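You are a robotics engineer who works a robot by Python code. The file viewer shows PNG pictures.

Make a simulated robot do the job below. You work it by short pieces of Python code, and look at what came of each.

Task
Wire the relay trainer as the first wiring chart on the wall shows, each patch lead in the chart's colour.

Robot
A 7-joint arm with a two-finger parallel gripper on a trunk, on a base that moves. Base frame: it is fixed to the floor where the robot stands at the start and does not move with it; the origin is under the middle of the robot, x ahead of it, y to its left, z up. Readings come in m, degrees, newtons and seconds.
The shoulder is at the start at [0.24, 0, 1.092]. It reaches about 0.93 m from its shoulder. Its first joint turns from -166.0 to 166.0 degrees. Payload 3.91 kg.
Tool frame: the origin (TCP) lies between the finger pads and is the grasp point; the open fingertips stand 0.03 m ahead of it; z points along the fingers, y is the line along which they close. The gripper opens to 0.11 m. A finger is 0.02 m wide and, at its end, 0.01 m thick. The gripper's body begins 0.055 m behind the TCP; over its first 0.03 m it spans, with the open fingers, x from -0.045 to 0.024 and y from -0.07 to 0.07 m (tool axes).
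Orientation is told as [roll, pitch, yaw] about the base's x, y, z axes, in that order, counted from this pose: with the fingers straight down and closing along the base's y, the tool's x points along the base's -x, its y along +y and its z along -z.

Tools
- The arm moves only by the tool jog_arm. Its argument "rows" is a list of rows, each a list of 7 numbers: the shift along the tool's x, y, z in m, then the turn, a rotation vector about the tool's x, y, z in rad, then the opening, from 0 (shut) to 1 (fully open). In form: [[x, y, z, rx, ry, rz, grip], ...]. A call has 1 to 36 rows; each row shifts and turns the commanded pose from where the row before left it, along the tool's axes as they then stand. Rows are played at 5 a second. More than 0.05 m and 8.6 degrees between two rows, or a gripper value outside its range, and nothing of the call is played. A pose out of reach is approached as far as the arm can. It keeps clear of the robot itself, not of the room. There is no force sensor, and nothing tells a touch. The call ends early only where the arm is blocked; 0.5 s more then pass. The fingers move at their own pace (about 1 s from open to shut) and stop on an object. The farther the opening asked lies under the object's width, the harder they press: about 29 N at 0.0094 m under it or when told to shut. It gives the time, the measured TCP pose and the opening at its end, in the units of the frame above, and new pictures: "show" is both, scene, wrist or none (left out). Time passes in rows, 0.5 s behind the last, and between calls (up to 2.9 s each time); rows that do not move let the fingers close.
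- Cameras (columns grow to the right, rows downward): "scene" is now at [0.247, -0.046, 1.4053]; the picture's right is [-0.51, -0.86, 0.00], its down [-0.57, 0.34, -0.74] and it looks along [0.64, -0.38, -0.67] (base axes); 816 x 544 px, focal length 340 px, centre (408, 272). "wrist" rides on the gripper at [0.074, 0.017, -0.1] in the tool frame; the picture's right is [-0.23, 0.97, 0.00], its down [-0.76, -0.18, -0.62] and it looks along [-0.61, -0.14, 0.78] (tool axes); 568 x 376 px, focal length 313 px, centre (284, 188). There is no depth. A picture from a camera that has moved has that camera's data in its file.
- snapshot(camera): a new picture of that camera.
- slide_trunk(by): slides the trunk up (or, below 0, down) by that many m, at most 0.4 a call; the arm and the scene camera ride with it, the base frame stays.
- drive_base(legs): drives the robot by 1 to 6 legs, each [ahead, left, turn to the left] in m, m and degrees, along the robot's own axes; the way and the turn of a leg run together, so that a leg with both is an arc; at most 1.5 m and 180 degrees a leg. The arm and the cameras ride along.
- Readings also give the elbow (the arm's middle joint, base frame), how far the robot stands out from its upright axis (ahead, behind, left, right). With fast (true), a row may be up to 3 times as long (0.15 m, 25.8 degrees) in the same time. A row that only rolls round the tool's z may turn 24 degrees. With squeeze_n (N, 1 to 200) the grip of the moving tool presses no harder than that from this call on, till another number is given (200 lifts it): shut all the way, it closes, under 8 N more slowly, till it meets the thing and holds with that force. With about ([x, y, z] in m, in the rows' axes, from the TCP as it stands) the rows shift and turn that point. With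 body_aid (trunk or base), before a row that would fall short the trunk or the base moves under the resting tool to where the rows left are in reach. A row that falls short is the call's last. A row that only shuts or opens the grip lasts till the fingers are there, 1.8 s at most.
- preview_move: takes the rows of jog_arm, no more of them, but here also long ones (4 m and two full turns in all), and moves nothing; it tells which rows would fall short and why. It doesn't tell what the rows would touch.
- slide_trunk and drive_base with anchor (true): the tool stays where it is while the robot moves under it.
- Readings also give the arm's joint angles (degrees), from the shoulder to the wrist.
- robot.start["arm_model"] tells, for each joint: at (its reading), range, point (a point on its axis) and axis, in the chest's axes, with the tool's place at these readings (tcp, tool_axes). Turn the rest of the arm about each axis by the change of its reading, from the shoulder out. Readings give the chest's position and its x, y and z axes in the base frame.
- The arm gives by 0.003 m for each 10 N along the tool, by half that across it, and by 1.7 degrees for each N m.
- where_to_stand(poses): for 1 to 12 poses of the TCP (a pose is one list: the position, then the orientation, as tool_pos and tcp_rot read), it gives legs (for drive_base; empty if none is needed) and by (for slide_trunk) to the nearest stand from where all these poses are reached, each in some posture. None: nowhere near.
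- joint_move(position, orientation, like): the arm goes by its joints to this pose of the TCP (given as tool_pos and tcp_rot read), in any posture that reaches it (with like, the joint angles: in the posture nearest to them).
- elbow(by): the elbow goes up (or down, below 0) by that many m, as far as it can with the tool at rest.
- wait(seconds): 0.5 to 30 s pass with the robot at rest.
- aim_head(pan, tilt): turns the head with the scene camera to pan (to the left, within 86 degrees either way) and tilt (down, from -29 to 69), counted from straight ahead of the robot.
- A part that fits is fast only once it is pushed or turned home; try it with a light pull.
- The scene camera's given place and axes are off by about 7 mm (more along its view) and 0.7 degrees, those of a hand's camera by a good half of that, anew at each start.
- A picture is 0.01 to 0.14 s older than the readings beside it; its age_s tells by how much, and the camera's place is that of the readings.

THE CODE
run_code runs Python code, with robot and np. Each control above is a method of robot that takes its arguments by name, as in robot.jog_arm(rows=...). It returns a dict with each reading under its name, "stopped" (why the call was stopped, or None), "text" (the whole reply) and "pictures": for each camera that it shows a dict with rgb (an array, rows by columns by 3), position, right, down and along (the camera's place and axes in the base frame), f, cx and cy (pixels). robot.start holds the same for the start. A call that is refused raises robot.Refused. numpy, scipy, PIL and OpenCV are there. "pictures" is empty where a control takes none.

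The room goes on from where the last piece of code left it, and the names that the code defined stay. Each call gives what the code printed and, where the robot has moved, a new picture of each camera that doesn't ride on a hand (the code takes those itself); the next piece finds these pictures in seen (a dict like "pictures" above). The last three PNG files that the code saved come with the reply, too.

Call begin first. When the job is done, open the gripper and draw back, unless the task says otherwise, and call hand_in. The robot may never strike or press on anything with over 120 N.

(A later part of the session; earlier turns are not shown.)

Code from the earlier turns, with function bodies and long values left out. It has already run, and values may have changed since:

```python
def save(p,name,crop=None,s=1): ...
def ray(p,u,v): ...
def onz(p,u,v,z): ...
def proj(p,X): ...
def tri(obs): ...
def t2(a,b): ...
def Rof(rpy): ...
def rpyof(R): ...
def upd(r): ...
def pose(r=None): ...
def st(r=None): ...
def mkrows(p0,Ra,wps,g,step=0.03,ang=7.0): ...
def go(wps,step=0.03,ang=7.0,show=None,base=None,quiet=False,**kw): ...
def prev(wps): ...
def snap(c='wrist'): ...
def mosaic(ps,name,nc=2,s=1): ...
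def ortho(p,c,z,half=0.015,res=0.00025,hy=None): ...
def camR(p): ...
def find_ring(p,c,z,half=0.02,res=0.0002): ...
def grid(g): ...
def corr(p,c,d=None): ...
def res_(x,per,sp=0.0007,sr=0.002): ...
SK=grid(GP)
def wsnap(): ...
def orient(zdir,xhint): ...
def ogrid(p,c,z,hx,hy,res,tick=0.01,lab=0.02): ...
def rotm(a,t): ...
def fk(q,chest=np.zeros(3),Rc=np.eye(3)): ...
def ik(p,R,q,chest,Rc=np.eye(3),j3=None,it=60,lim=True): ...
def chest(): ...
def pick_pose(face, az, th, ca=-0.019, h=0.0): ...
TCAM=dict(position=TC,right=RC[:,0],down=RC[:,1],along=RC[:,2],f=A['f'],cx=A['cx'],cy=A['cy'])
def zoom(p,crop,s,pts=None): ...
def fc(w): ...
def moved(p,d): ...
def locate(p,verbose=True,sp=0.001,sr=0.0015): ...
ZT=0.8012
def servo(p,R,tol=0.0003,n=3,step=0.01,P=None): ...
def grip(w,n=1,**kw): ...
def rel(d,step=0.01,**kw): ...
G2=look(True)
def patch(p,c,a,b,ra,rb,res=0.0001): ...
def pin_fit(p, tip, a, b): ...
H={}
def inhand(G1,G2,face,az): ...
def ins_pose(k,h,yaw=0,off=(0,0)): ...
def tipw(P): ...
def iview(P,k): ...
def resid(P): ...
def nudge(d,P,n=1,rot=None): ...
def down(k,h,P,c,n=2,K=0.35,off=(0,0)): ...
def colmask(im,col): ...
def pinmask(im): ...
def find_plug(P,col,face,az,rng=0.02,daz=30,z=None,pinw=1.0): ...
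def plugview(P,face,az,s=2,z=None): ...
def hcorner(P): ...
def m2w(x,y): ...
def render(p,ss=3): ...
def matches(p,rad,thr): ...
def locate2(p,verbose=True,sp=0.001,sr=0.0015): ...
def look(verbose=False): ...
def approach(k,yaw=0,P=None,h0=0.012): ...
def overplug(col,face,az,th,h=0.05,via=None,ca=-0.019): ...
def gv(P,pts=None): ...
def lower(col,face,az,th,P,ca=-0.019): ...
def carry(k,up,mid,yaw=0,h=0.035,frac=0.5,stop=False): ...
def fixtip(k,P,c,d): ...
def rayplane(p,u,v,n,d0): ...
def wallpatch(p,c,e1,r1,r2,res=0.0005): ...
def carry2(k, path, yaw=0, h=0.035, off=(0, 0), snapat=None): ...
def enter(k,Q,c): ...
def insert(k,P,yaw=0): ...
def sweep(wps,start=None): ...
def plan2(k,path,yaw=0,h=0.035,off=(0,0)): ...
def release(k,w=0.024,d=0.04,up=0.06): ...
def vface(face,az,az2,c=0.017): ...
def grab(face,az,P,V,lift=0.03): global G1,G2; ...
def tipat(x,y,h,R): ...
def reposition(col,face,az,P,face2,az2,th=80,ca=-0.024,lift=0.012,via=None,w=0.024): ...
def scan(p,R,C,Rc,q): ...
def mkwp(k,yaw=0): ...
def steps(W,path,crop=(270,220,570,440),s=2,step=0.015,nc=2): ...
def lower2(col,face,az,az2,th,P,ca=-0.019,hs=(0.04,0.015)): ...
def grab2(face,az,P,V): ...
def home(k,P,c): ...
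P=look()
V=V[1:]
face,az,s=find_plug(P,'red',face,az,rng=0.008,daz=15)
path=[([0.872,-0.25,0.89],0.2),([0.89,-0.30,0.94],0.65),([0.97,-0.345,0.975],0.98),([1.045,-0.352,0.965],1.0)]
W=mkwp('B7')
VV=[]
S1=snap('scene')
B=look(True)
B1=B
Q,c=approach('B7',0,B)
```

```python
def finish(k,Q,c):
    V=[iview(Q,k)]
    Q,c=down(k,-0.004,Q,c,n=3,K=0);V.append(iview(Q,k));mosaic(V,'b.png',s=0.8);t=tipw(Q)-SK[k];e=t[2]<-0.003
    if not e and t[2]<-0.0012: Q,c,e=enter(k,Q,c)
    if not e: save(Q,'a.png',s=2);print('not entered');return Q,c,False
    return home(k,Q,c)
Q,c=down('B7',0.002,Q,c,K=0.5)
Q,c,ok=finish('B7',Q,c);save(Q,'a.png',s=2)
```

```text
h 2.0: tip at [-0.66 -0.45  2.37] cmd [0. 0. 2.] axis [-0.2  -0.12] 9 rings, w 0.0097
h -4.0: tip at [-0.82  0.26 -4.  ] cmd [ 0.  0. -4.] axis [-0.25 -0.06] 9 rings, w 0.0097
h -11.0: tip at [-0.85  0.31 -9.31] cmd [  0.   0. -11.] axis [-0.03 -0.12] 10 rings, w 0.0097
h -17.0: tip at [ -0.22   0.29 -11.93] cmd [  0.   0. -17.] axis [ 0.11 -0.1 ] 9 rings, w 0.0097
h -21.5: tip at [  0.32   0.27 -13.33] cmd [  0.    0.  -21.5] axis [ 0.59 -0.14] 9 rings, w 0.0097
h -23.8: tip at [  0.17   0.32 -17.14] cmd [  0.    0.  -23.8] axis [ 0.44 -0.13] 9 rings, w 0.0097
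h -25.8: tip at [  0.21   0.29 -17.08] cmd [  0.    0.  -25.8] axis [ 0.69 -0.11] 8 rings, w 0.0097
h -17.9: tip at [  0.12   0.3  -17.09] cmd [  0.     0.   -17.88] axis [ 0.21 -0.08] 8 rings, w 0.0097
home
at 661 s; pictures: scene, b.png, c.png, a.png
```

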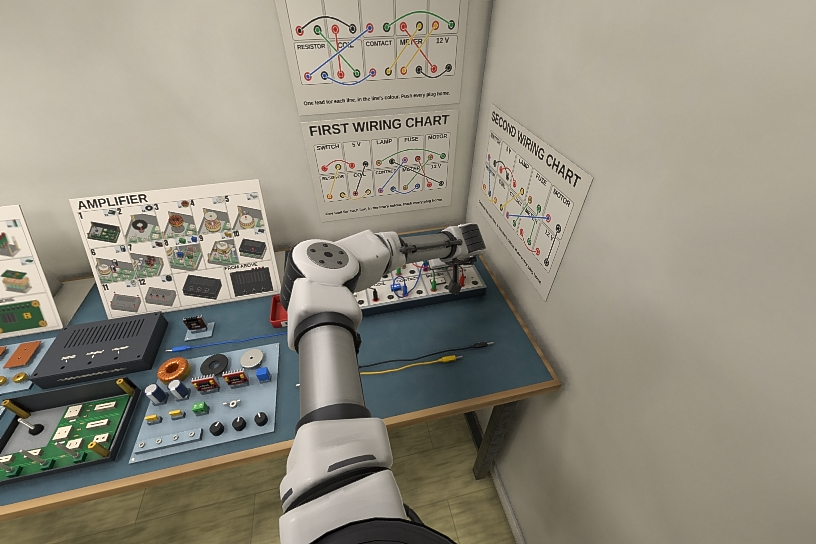

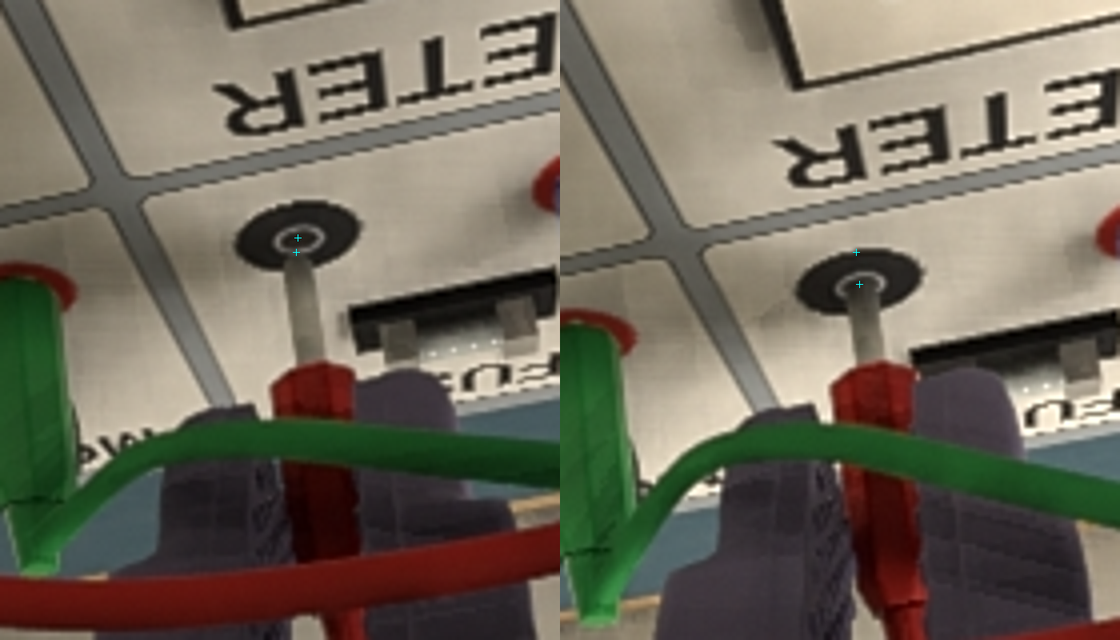

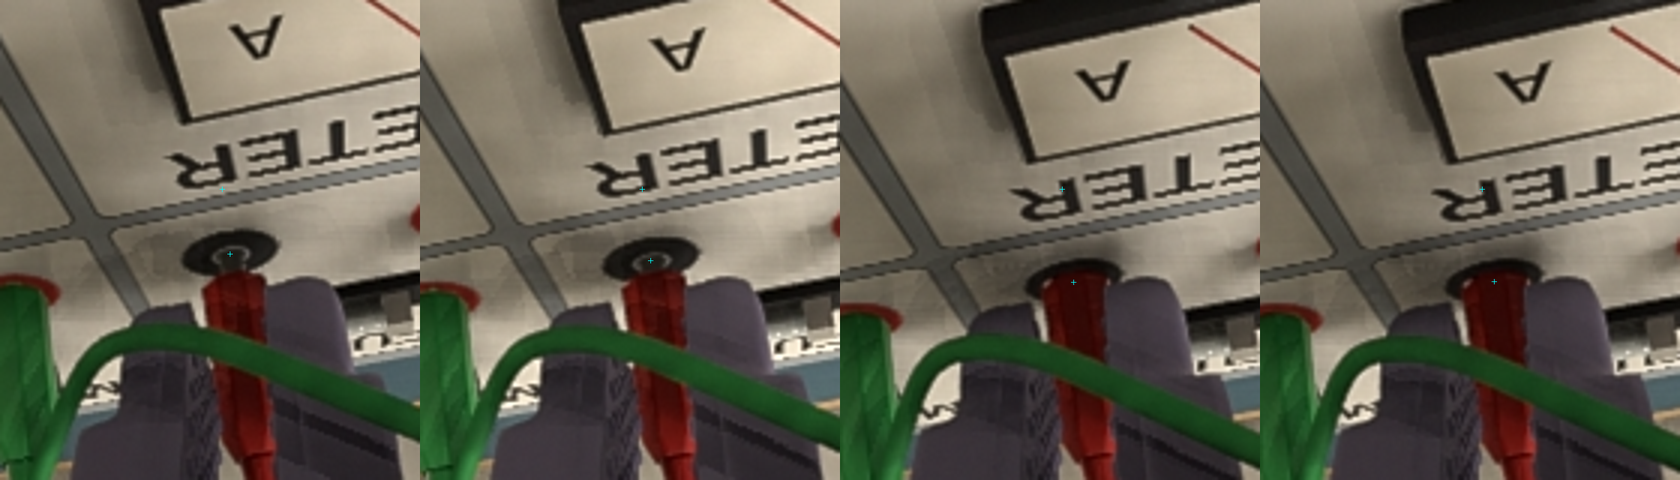

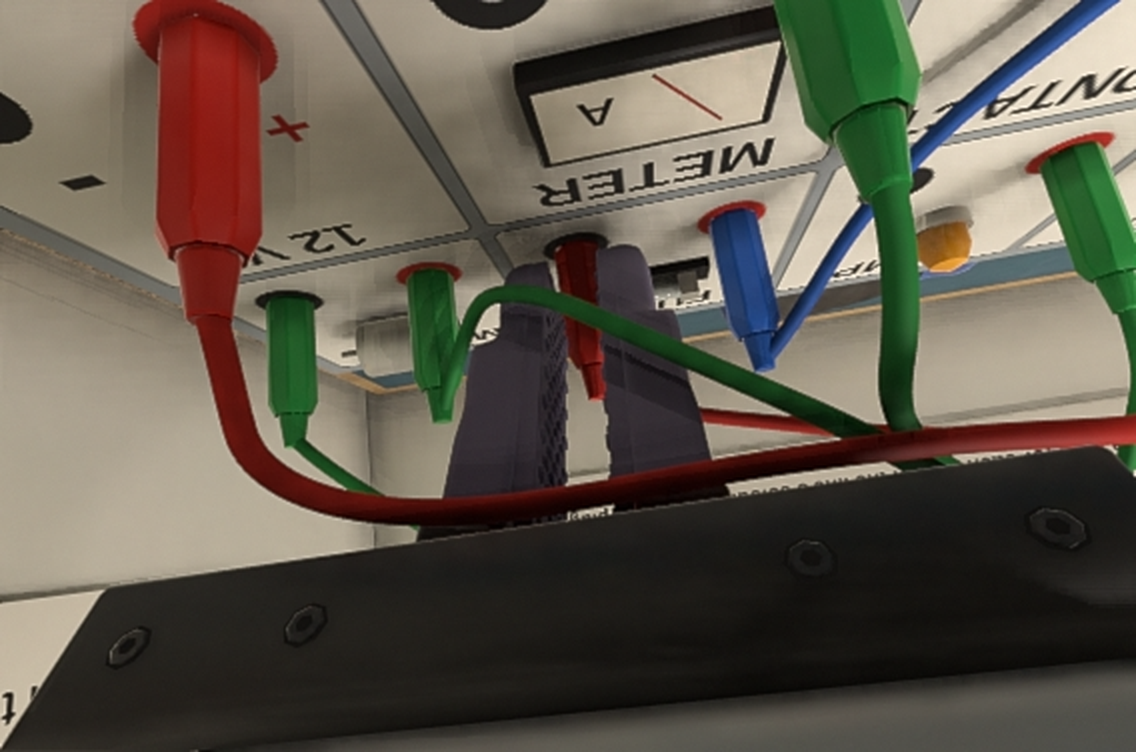

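```python
release('B7');S1=snap('scene');save(zoom(S1,(330,200,540,360),6),'b.png')
w1=([0.95,-0.335,1.03],Rof([0,0,10]));sweep([w1]);go([w1]);T1=look(True);save(T1,'c.png',s=2.5)
```

```text
t 664.6 pos [1.0049, -0.3566, 0.9619] rot [0.1, -37.5, 0.4] w 0.0238 q [-11.8, 99.7, 106.7, 85.3, -62.5, -66.2, -84.6] elb [0.7349, -0.0407, 1.2122]
max x 1.02 min y -0.429 min z 0.974 max y by poster None
t 666.3 pos [0.9501, -0.3345, 1.03] rot [-0.1, -0.1, 9.6] w 0.0238 q [-11.1, 99.6, 92.4, 69.5, -99.8, -91.0, -67.9] elb [0.7314, -0.0453, 1.2222]
28 of 28 features; corr [ 0.58  0.22 -0.16 -1.05 -0.28  1.03] sd [0.25 0.24 0.17]
at 666 s; pictures: scene, a.png, b.png, c.png
```

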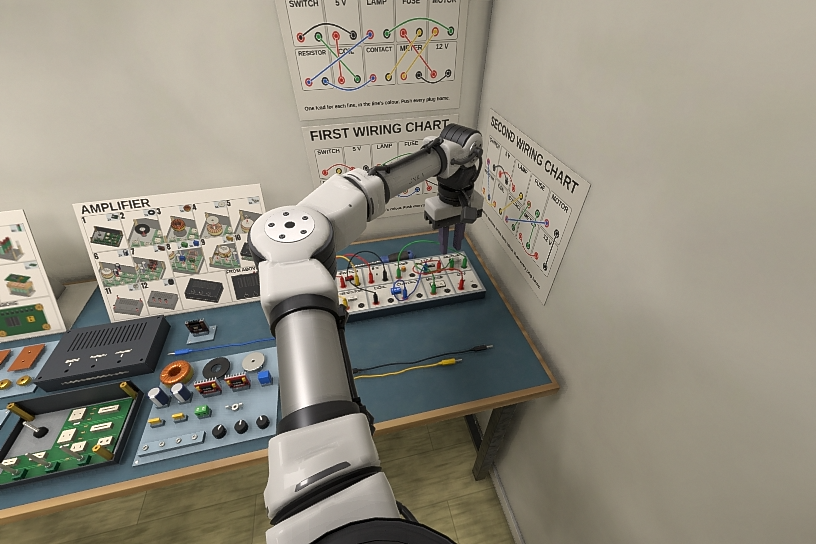

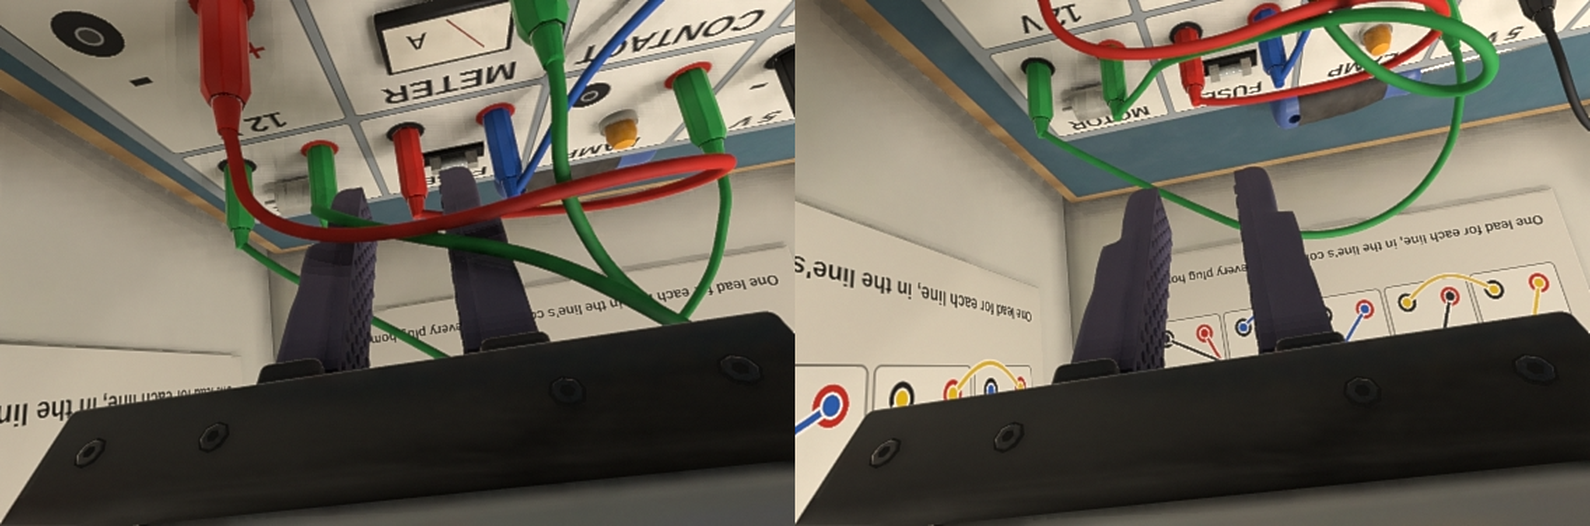

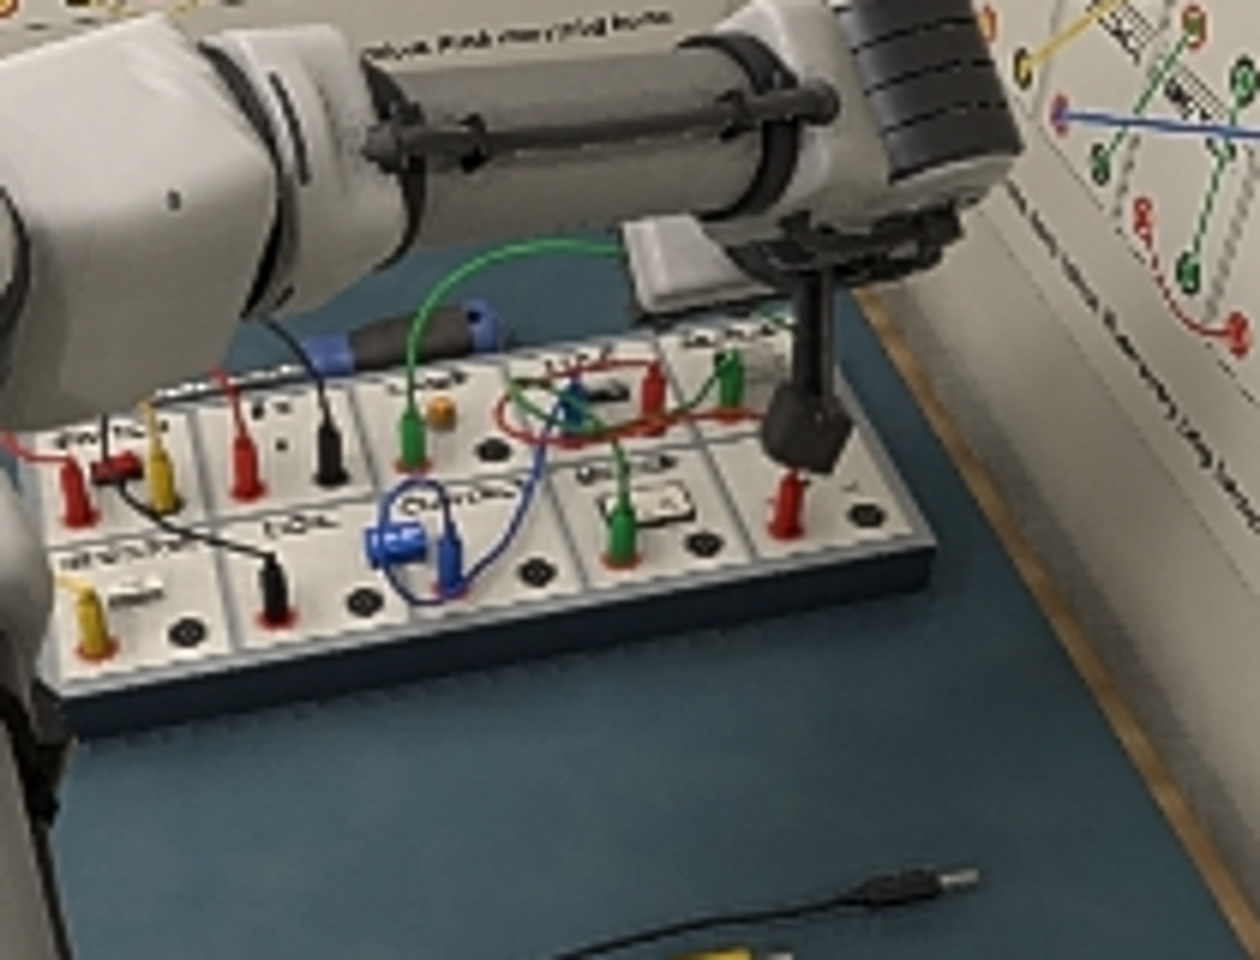

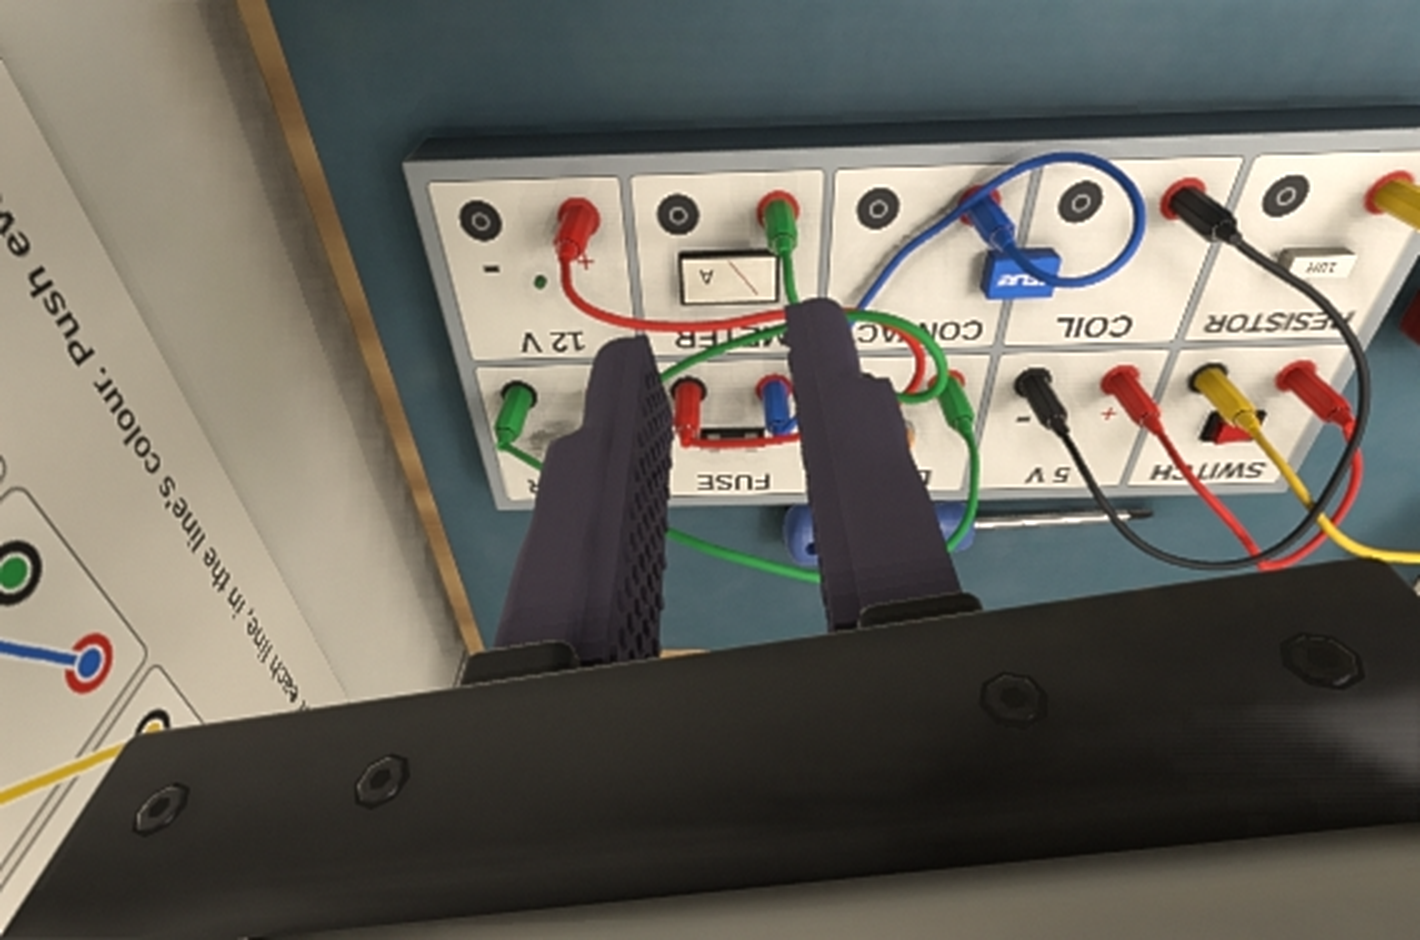

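```python
print(onz(T1,96,0,ZT),onz(T1,192,262,ZT))
th=42;face=np.array([0.810,-0.390]);az=-92
via=[([0.89,-0.33,1.0],Rof([0,15,45])),([0.84,-0.35,0.95],Rof([0,35,72]))]
wps=via+[pick_pose(face,az,th,h=0.05),pick_pose(face,az,th,h=0.0)];sweep(wps);prev(wps)
A,face,az=overplug('black',face,az,th,h=0.05,via=via)
```

```text
[ 0.9077 -0.5076  0.8012] [ 1.2873 -0.5114  0.8012]
max x 1.027 min y -0.41 min z 0.831 max y by poster None
every row is in reach
t 668.0 pos [0.8901, -0.3294, 1.0011] rot [-0.1, 15.2, 45.3] w 0.0238 q [-19.8, 95.4, 91.1, 81.3, -110.0, -85.4, -106.2] elb [0.7291, 0.0084, 1.1958]
t 669.4 pos [0.8395, -0.3504, 0.9491] rot [-0.4, 34.8, 71.8] w 0.0238 q [-31.5, 84.9, 91.8, 98.0, -109.4, -63.5, -132.4] elb [0.6972, 0.079, 1.1281]
t 670.5 pos [0.8093, -0.3552, 0.8774] rot [0.4, 48.1, 88.2] w 0.0238 q [-41.0, 74.4, 101.1, 108.0, -97.5, -41.9, -144.7] elb [0.6585, 0.1192, 1.0613]
t 671.4 pos [0.8091, -0.3552, 0.8778] rot [0.4, 47.9, 88.0] w 0.0238 q [-37.4, 86.8, 110.3, 107.8, -111.5, -29.2, -138.9] elb [0.6803, 0.1124, 1.1359]
4 of 4 features; corr [-0.09 -0.64 -0.85 -0.23  0.53 -0.15] sd [0.31 0.34 0.33]
plug black score 1.29 [ 0.8092 -0.3907] -92.5
at 671 s; pictures: scene, a.png
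```

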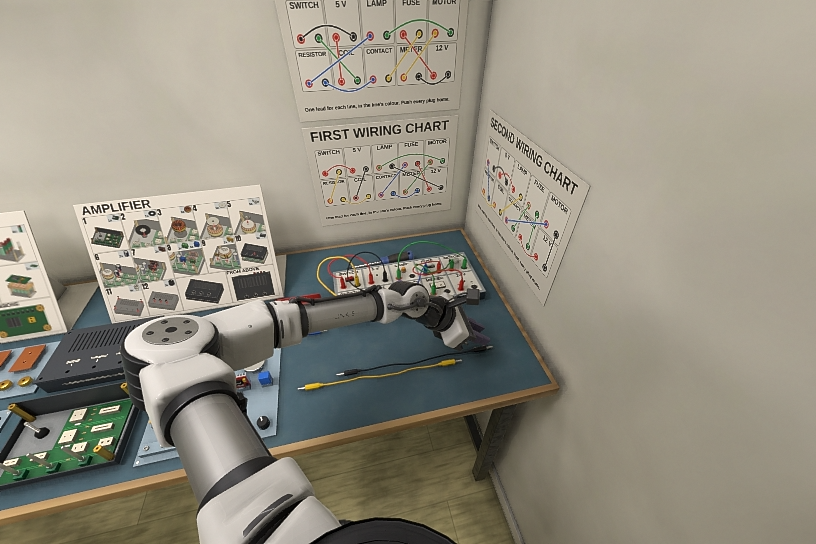

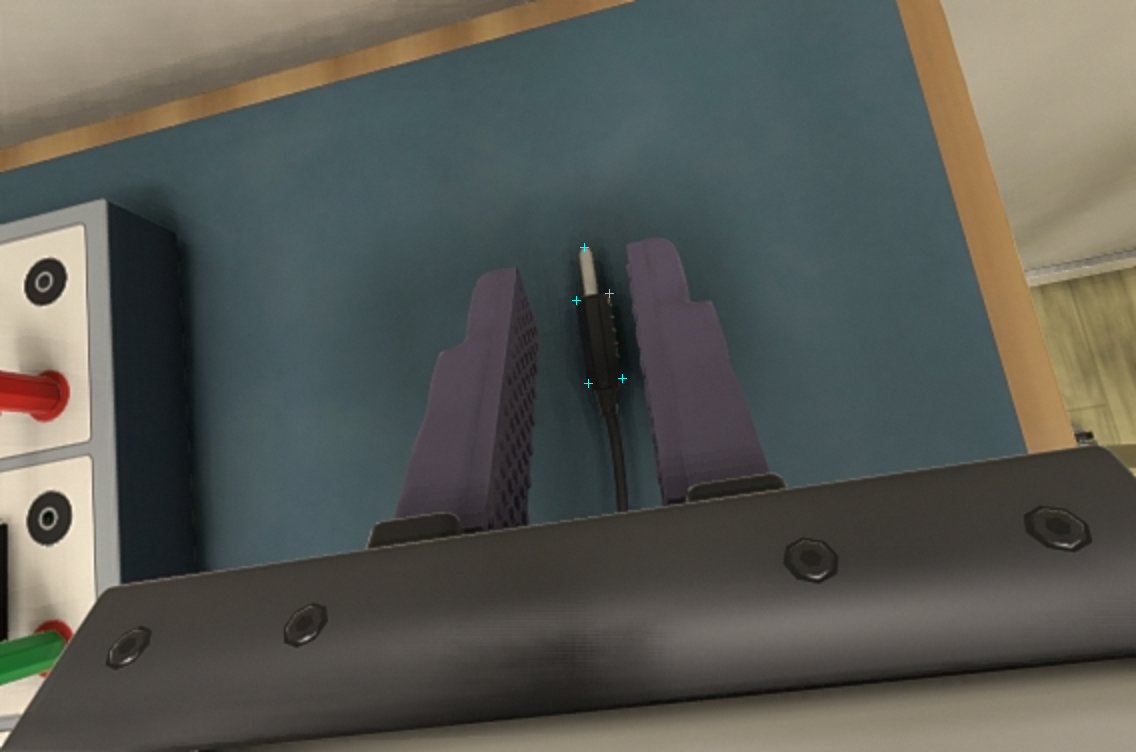

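```python
P,face,az,V=lower('black',face,az,th,A)
grab2(face,az,P,V)
W=mkwp('F9',-12)
path=[([0.815,-0.29,0.93],0.02),([0.825,-0.22,1.02],0.05),([0.83,-0.165,1.085],0.05),([0.84,-0.16,1.125],0.05),([0.866,-0.195,1.118],0.05),([0.866,-0.255,1.098],0.05),([0.866,-0.285,1.075],0.05),([0.862,-0.345,1.025],0.1),([0.875,-0.385,0.96],0.3),([0.91,-0.40,0.925],0.65),([0.955,-0.415,0.91],0.92)]
plan2('F9',path,-12,h=0.02)
```

```text
t 672.4 pos [0.8119, -0.3552, 0.8425] rot [0.4, 48.0, 88.1] w 0.0238 q [-36.7, 82.6, 112.2, 104.6, -109.8, -28.7, -136.2] elb [0.6782, 0.1056, 1.1066]
plug black score 1.35 [ 0.8099 -0.3893] -93.0
plug black score 1.23 [ 0.8103 -0.3903] -93.0
corner height 1.91 0
pinch 0.0105 1.71
no panel features
no rings
grip 0.0099 corner -0.38 -0.52 sd 0.7
in hand [0.0188 0.0007 0.0532] [ 0.6682 -0.      0.744 ] {'da': np.float64(-0.35), 'db': np.float64(-1.1), 'ang': np.float64(-0.8), 'width': np.float64(3.6)} px [281.0472  87.2868]
in hand [0.0188 0.0007 0.0532] [ 0.6682 -0.      0.744 ] {'da': np.float64(-0.35), 'db': np.float64(-1.16), 'ang': np.float64(-0.9), 'width': np.float64(3.9)} px [281.1405  87.2658]
t 679.6 pos [0.8098, -0.3556, 0.8566] rot [-0.5, 47.8, 86.4] w 0.0099 q [-37.2, 83.4, 110.9, 105.9, -109.4, -30.0, -136.7] elb [0.6812, 0.1099, 1.1134]
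max x 0.973 min y -0.495 min z 0.858 max y by poster None
every row is in reach
at 680 s; pictures: scene, a.png, b.png
```

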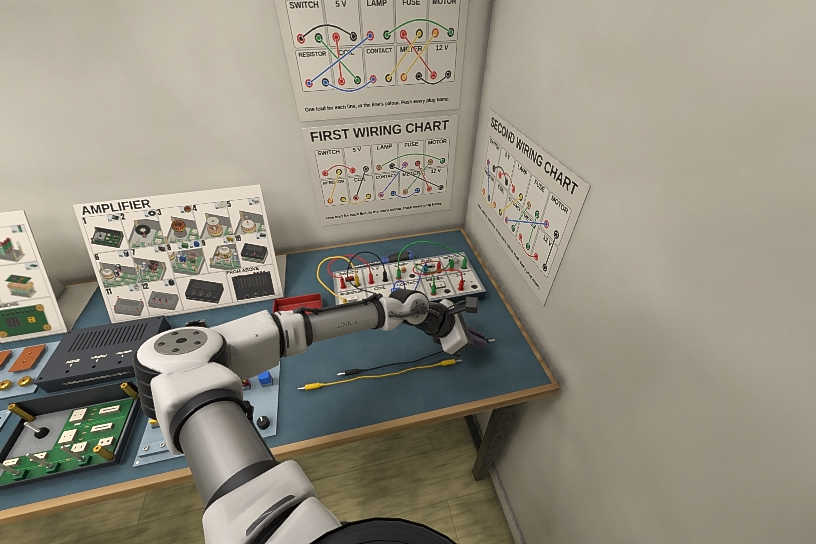

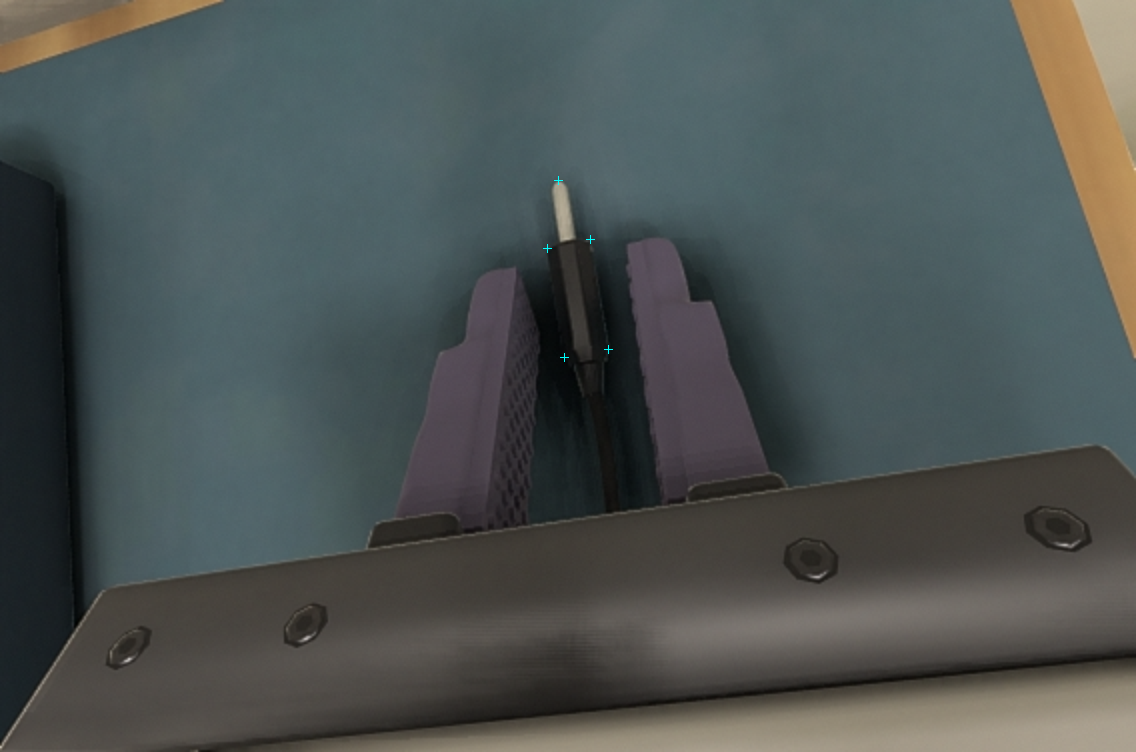

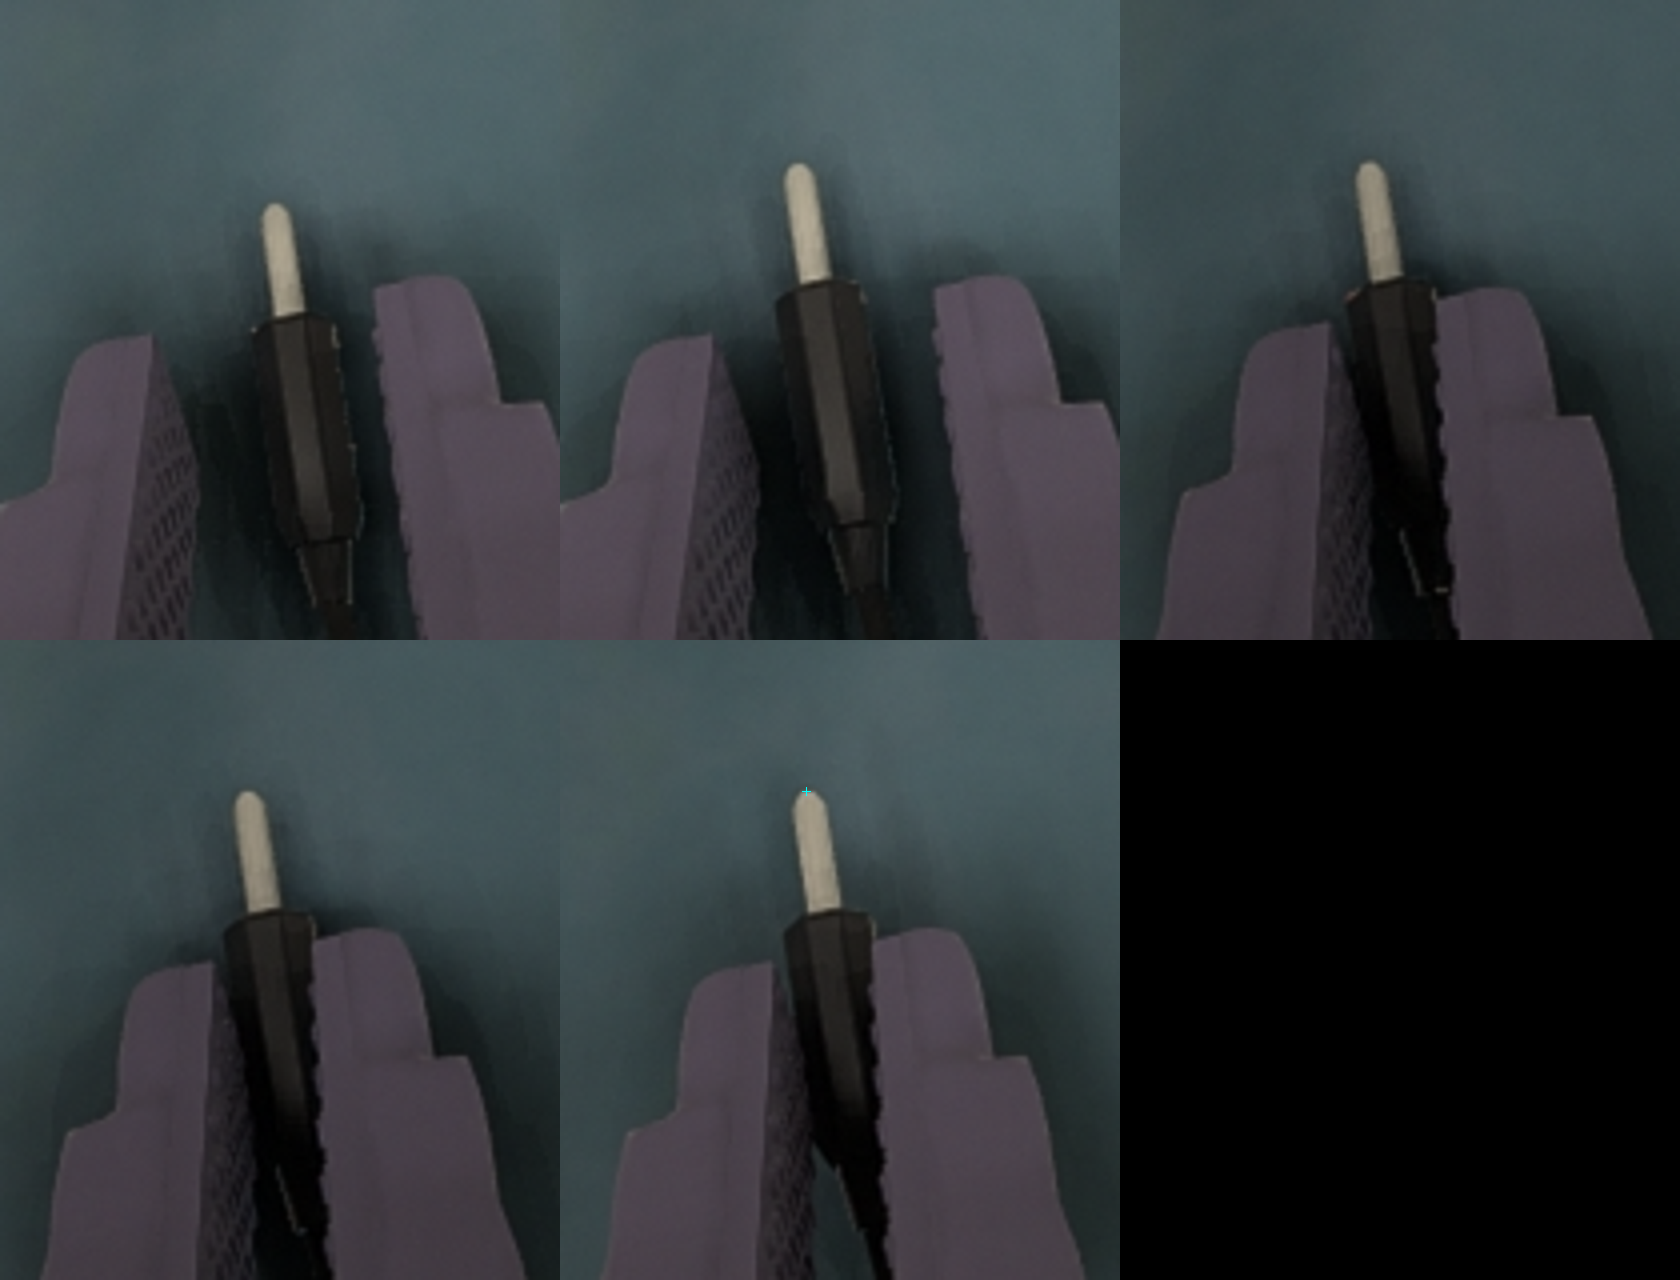

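```python
steps(W,path[:4],s=2,step=0.012,nc=2);robot.wait(seconds=1.5)
steps(W,path[4:8],s=3,step=0.008,nc=2);
```

```text
t 682.1 pos [0.8156, -0.2926, 0.9515] rot [-2.7, 46.4, 83.3] w 0.0099 q [-47.6, 89.5, 100.7, 112.5, -115.8, -41.5, -133.9] elb [0.6426, 0.1633, 1.1564]
t 684.6 pos [0.8239, -0.2247, 1.0407] rot [-5.0, 44.4, 79.3] w 0.0099 q [-56.5, 93.2, 89.0, 112.9, -124.2, -55.7, -127.9] elb [0.6042, 0.1987, 1.1862]
t 686.7 pos [0.8287, -0.1686, 1.1058] rot [-5.8, 44.3, 78.8] w 0.0099 q [-62.1, 94.9, 80.6, 110.0, -130.4, -65.7, -124.8] elb [0.5737, 0.2204, 1.2023]
t 688.6 pos [0.8377, -0.1641, 1.1469] rot [-5.6, 44.4, 78.7] w 0.0099 q [-60.7, 97.0, 76.5, 105.9, -133.2, -69.8, -125.3] elb [0.5807, 0.2127, 1.2211]
t 693.2 pos [0.8654, -0.2003, 1.1389] rot [-5.6, 44.4, 79.3] w 0.0099 q [-53.9, 97.1, 78.5, 101.3, -131.0, -67.7, -126.8] elb [0.6123, 0.1874, 1.2156]
t 696.0 pos [0.8639, -0.2563, 1.1192] rot [-5.6, 44.4, 79.3] w 0.0099 q [-47.9, 96.9, 80.9, 102.6, -127.2, -62.2, -131.9] elb [0.6434, 0.1617, 1.2139]
t 698.2 pos [0.8661, -0.2896, 1.0955] rot [-5.6, 43.8, 78.8] w 0.0099 q [-43.7, 95.9, 83.5, 102.0, -124.2, -59.3, -133.7] elb [0.6581, 0.1416, 1.2111]
t 701.1 pos [0.8571, -0.3516, 1.0471] rot [-9.8, 40.8, 72.4] w 0.0099 q [-35.8, 94.5, 88.7, 102.2, -116.1, -53.6, -135.4] elb [0.6865, 0.1007, 1.1934]
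at 701 s; pictures: scene, a.png
```

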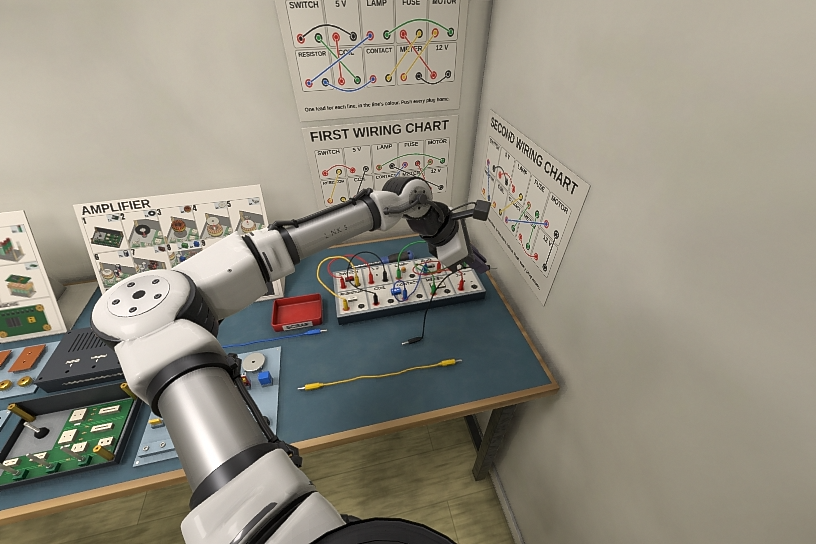

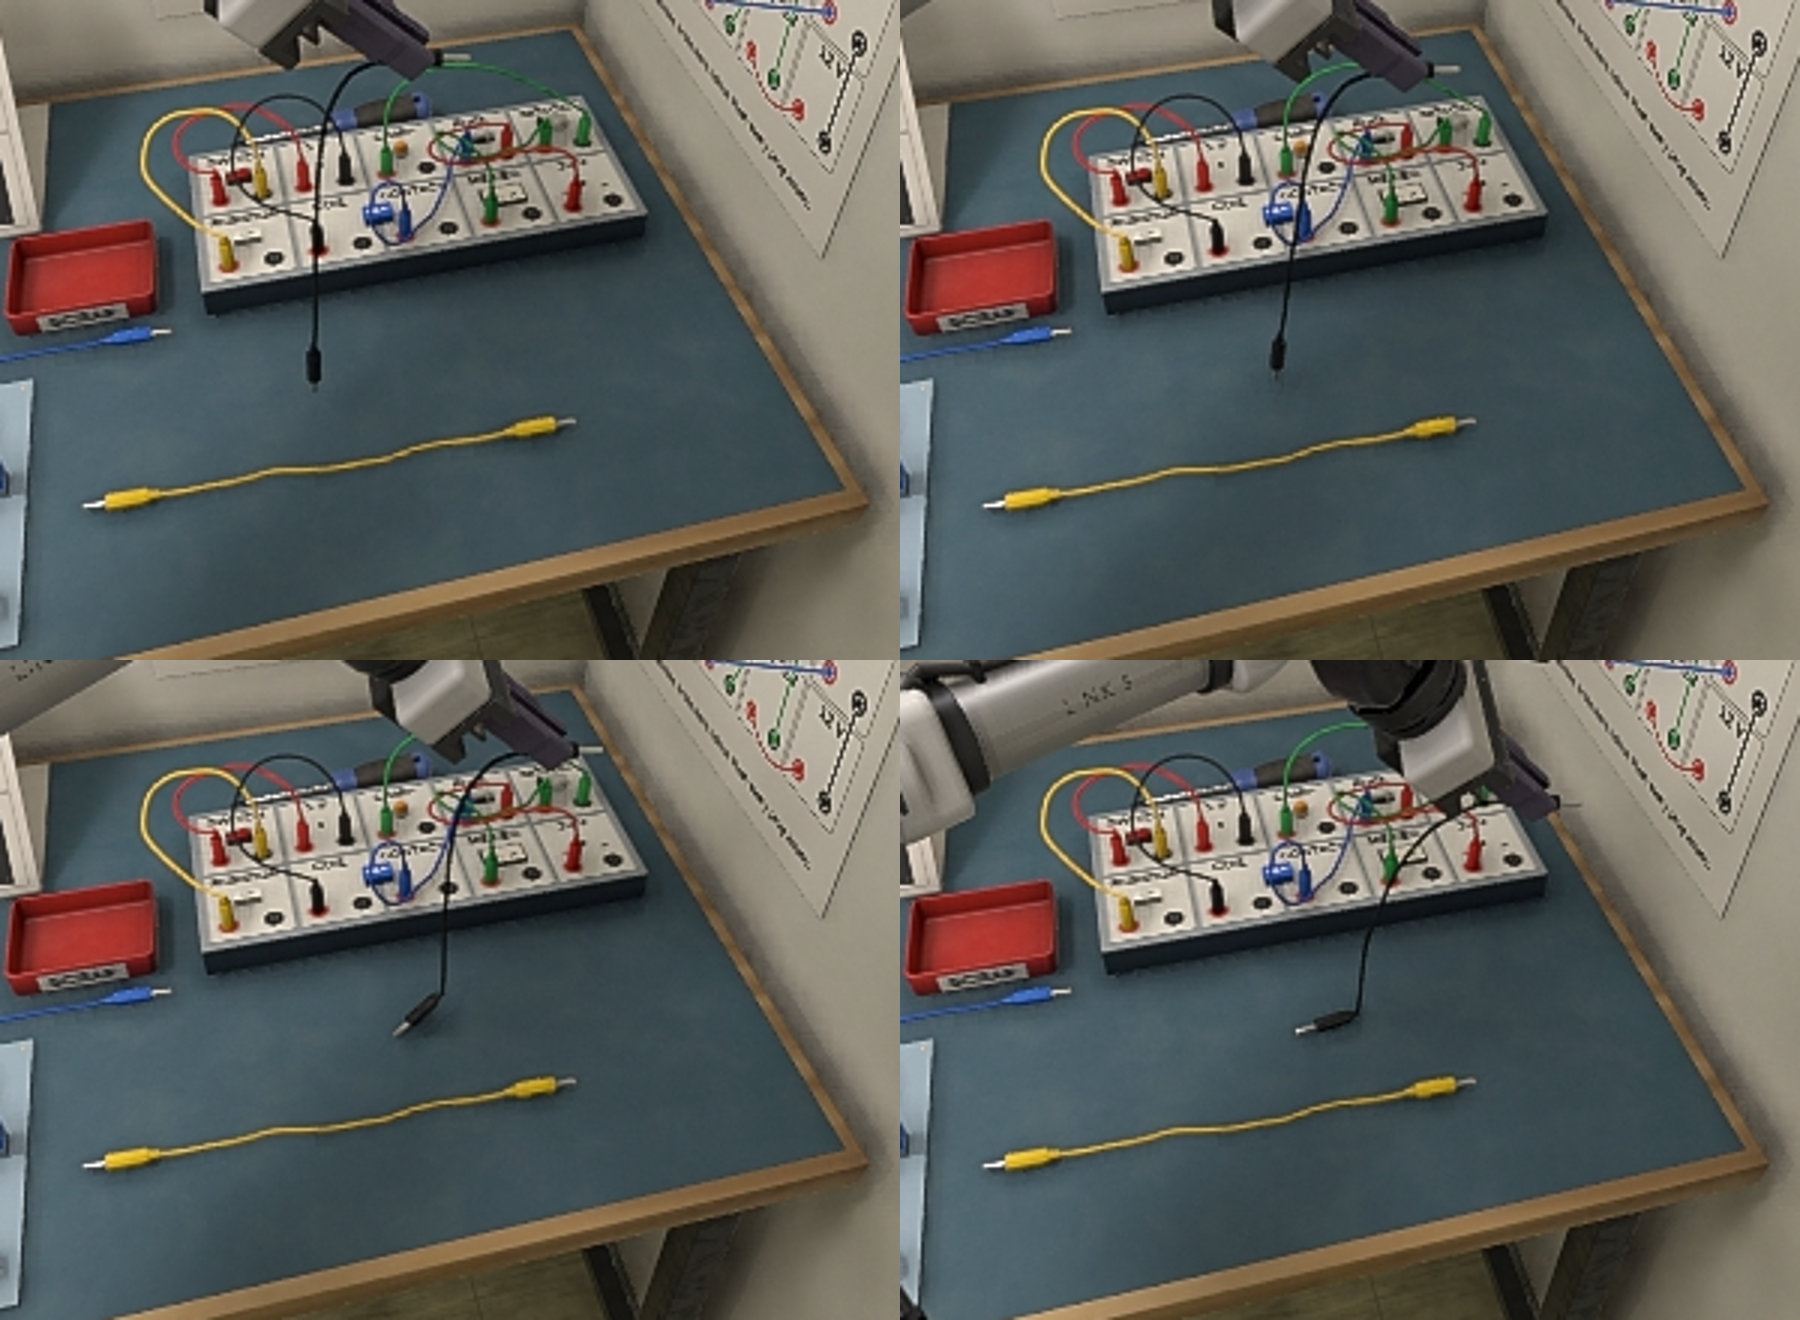

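```python
pp=[([0.875,-0.385,0.96],0.3),([0.905,-0.405,0.925],0.65),([0.94,-0.422,0.912],0.95)]
sweep([W(*x) for x in pp]+[ins_pose('F9',0.02,-12)])
steps(W,pp,s=3,step=0.012)
go([ins_pose('F9',0.02,-12)],step=0.012);B=look(True)
save(B,'b.png',s=2);save(np.hstack([gv(G2),gv(B,[proj(TCAM,H['tip'])])]),'c.png');print(tipw(B)-SK['F9'])
```

```text
max x 0.973 min y -0.495 min z 0.91 max y by poster None
t 703.0 pos [0.8666, -0.3925, 0.9773] rot [-19.5, 22.3, 51.8] w 0.0099 q [-24.7, 95.5, 96.2, 97.7, -102.1, -54.7, -125.6] elb [0.7167, 0.0378, 1.1957]
t 705.0 pos [0.8832, -0.4094, 0.933] rot [-19.8, -12.1, 24.5] w 0.0099 q [-13.6, 102.5, 107.1, 97.7, -81.2, -56.7, -111.6] elb [0.7277, -0.0288, 1.2284]
t 706.8 pos [0.9183, -0.4198, 0.9094] rot [-4.4, -38.8, -5.3] w 0.0099 q [-5.0, 105.6, 118.6, 97.1, -58.3, -56.8, -102.4] elb [0.7251, -0.0819, 1.242]
t 707.9 pos [0.9608, -0.4242, 0.9079] rot [-0.2, -41.7, -11.9] w 0.0099 q [-2.9, 105.0, 121.4, 90.0, -57.3, -52.4, -95.4] elb [0.7304, -0.0918, 1.2336]
10 of 10 features; corr [ 0.86 -0.52 -0.8   0.47  0.69  0.32] sd [0.15 0.27 0.2 ]
[0.001  0.     0.0208]
at 708 s; pictures: scene, a.png, b.png, c.png
```

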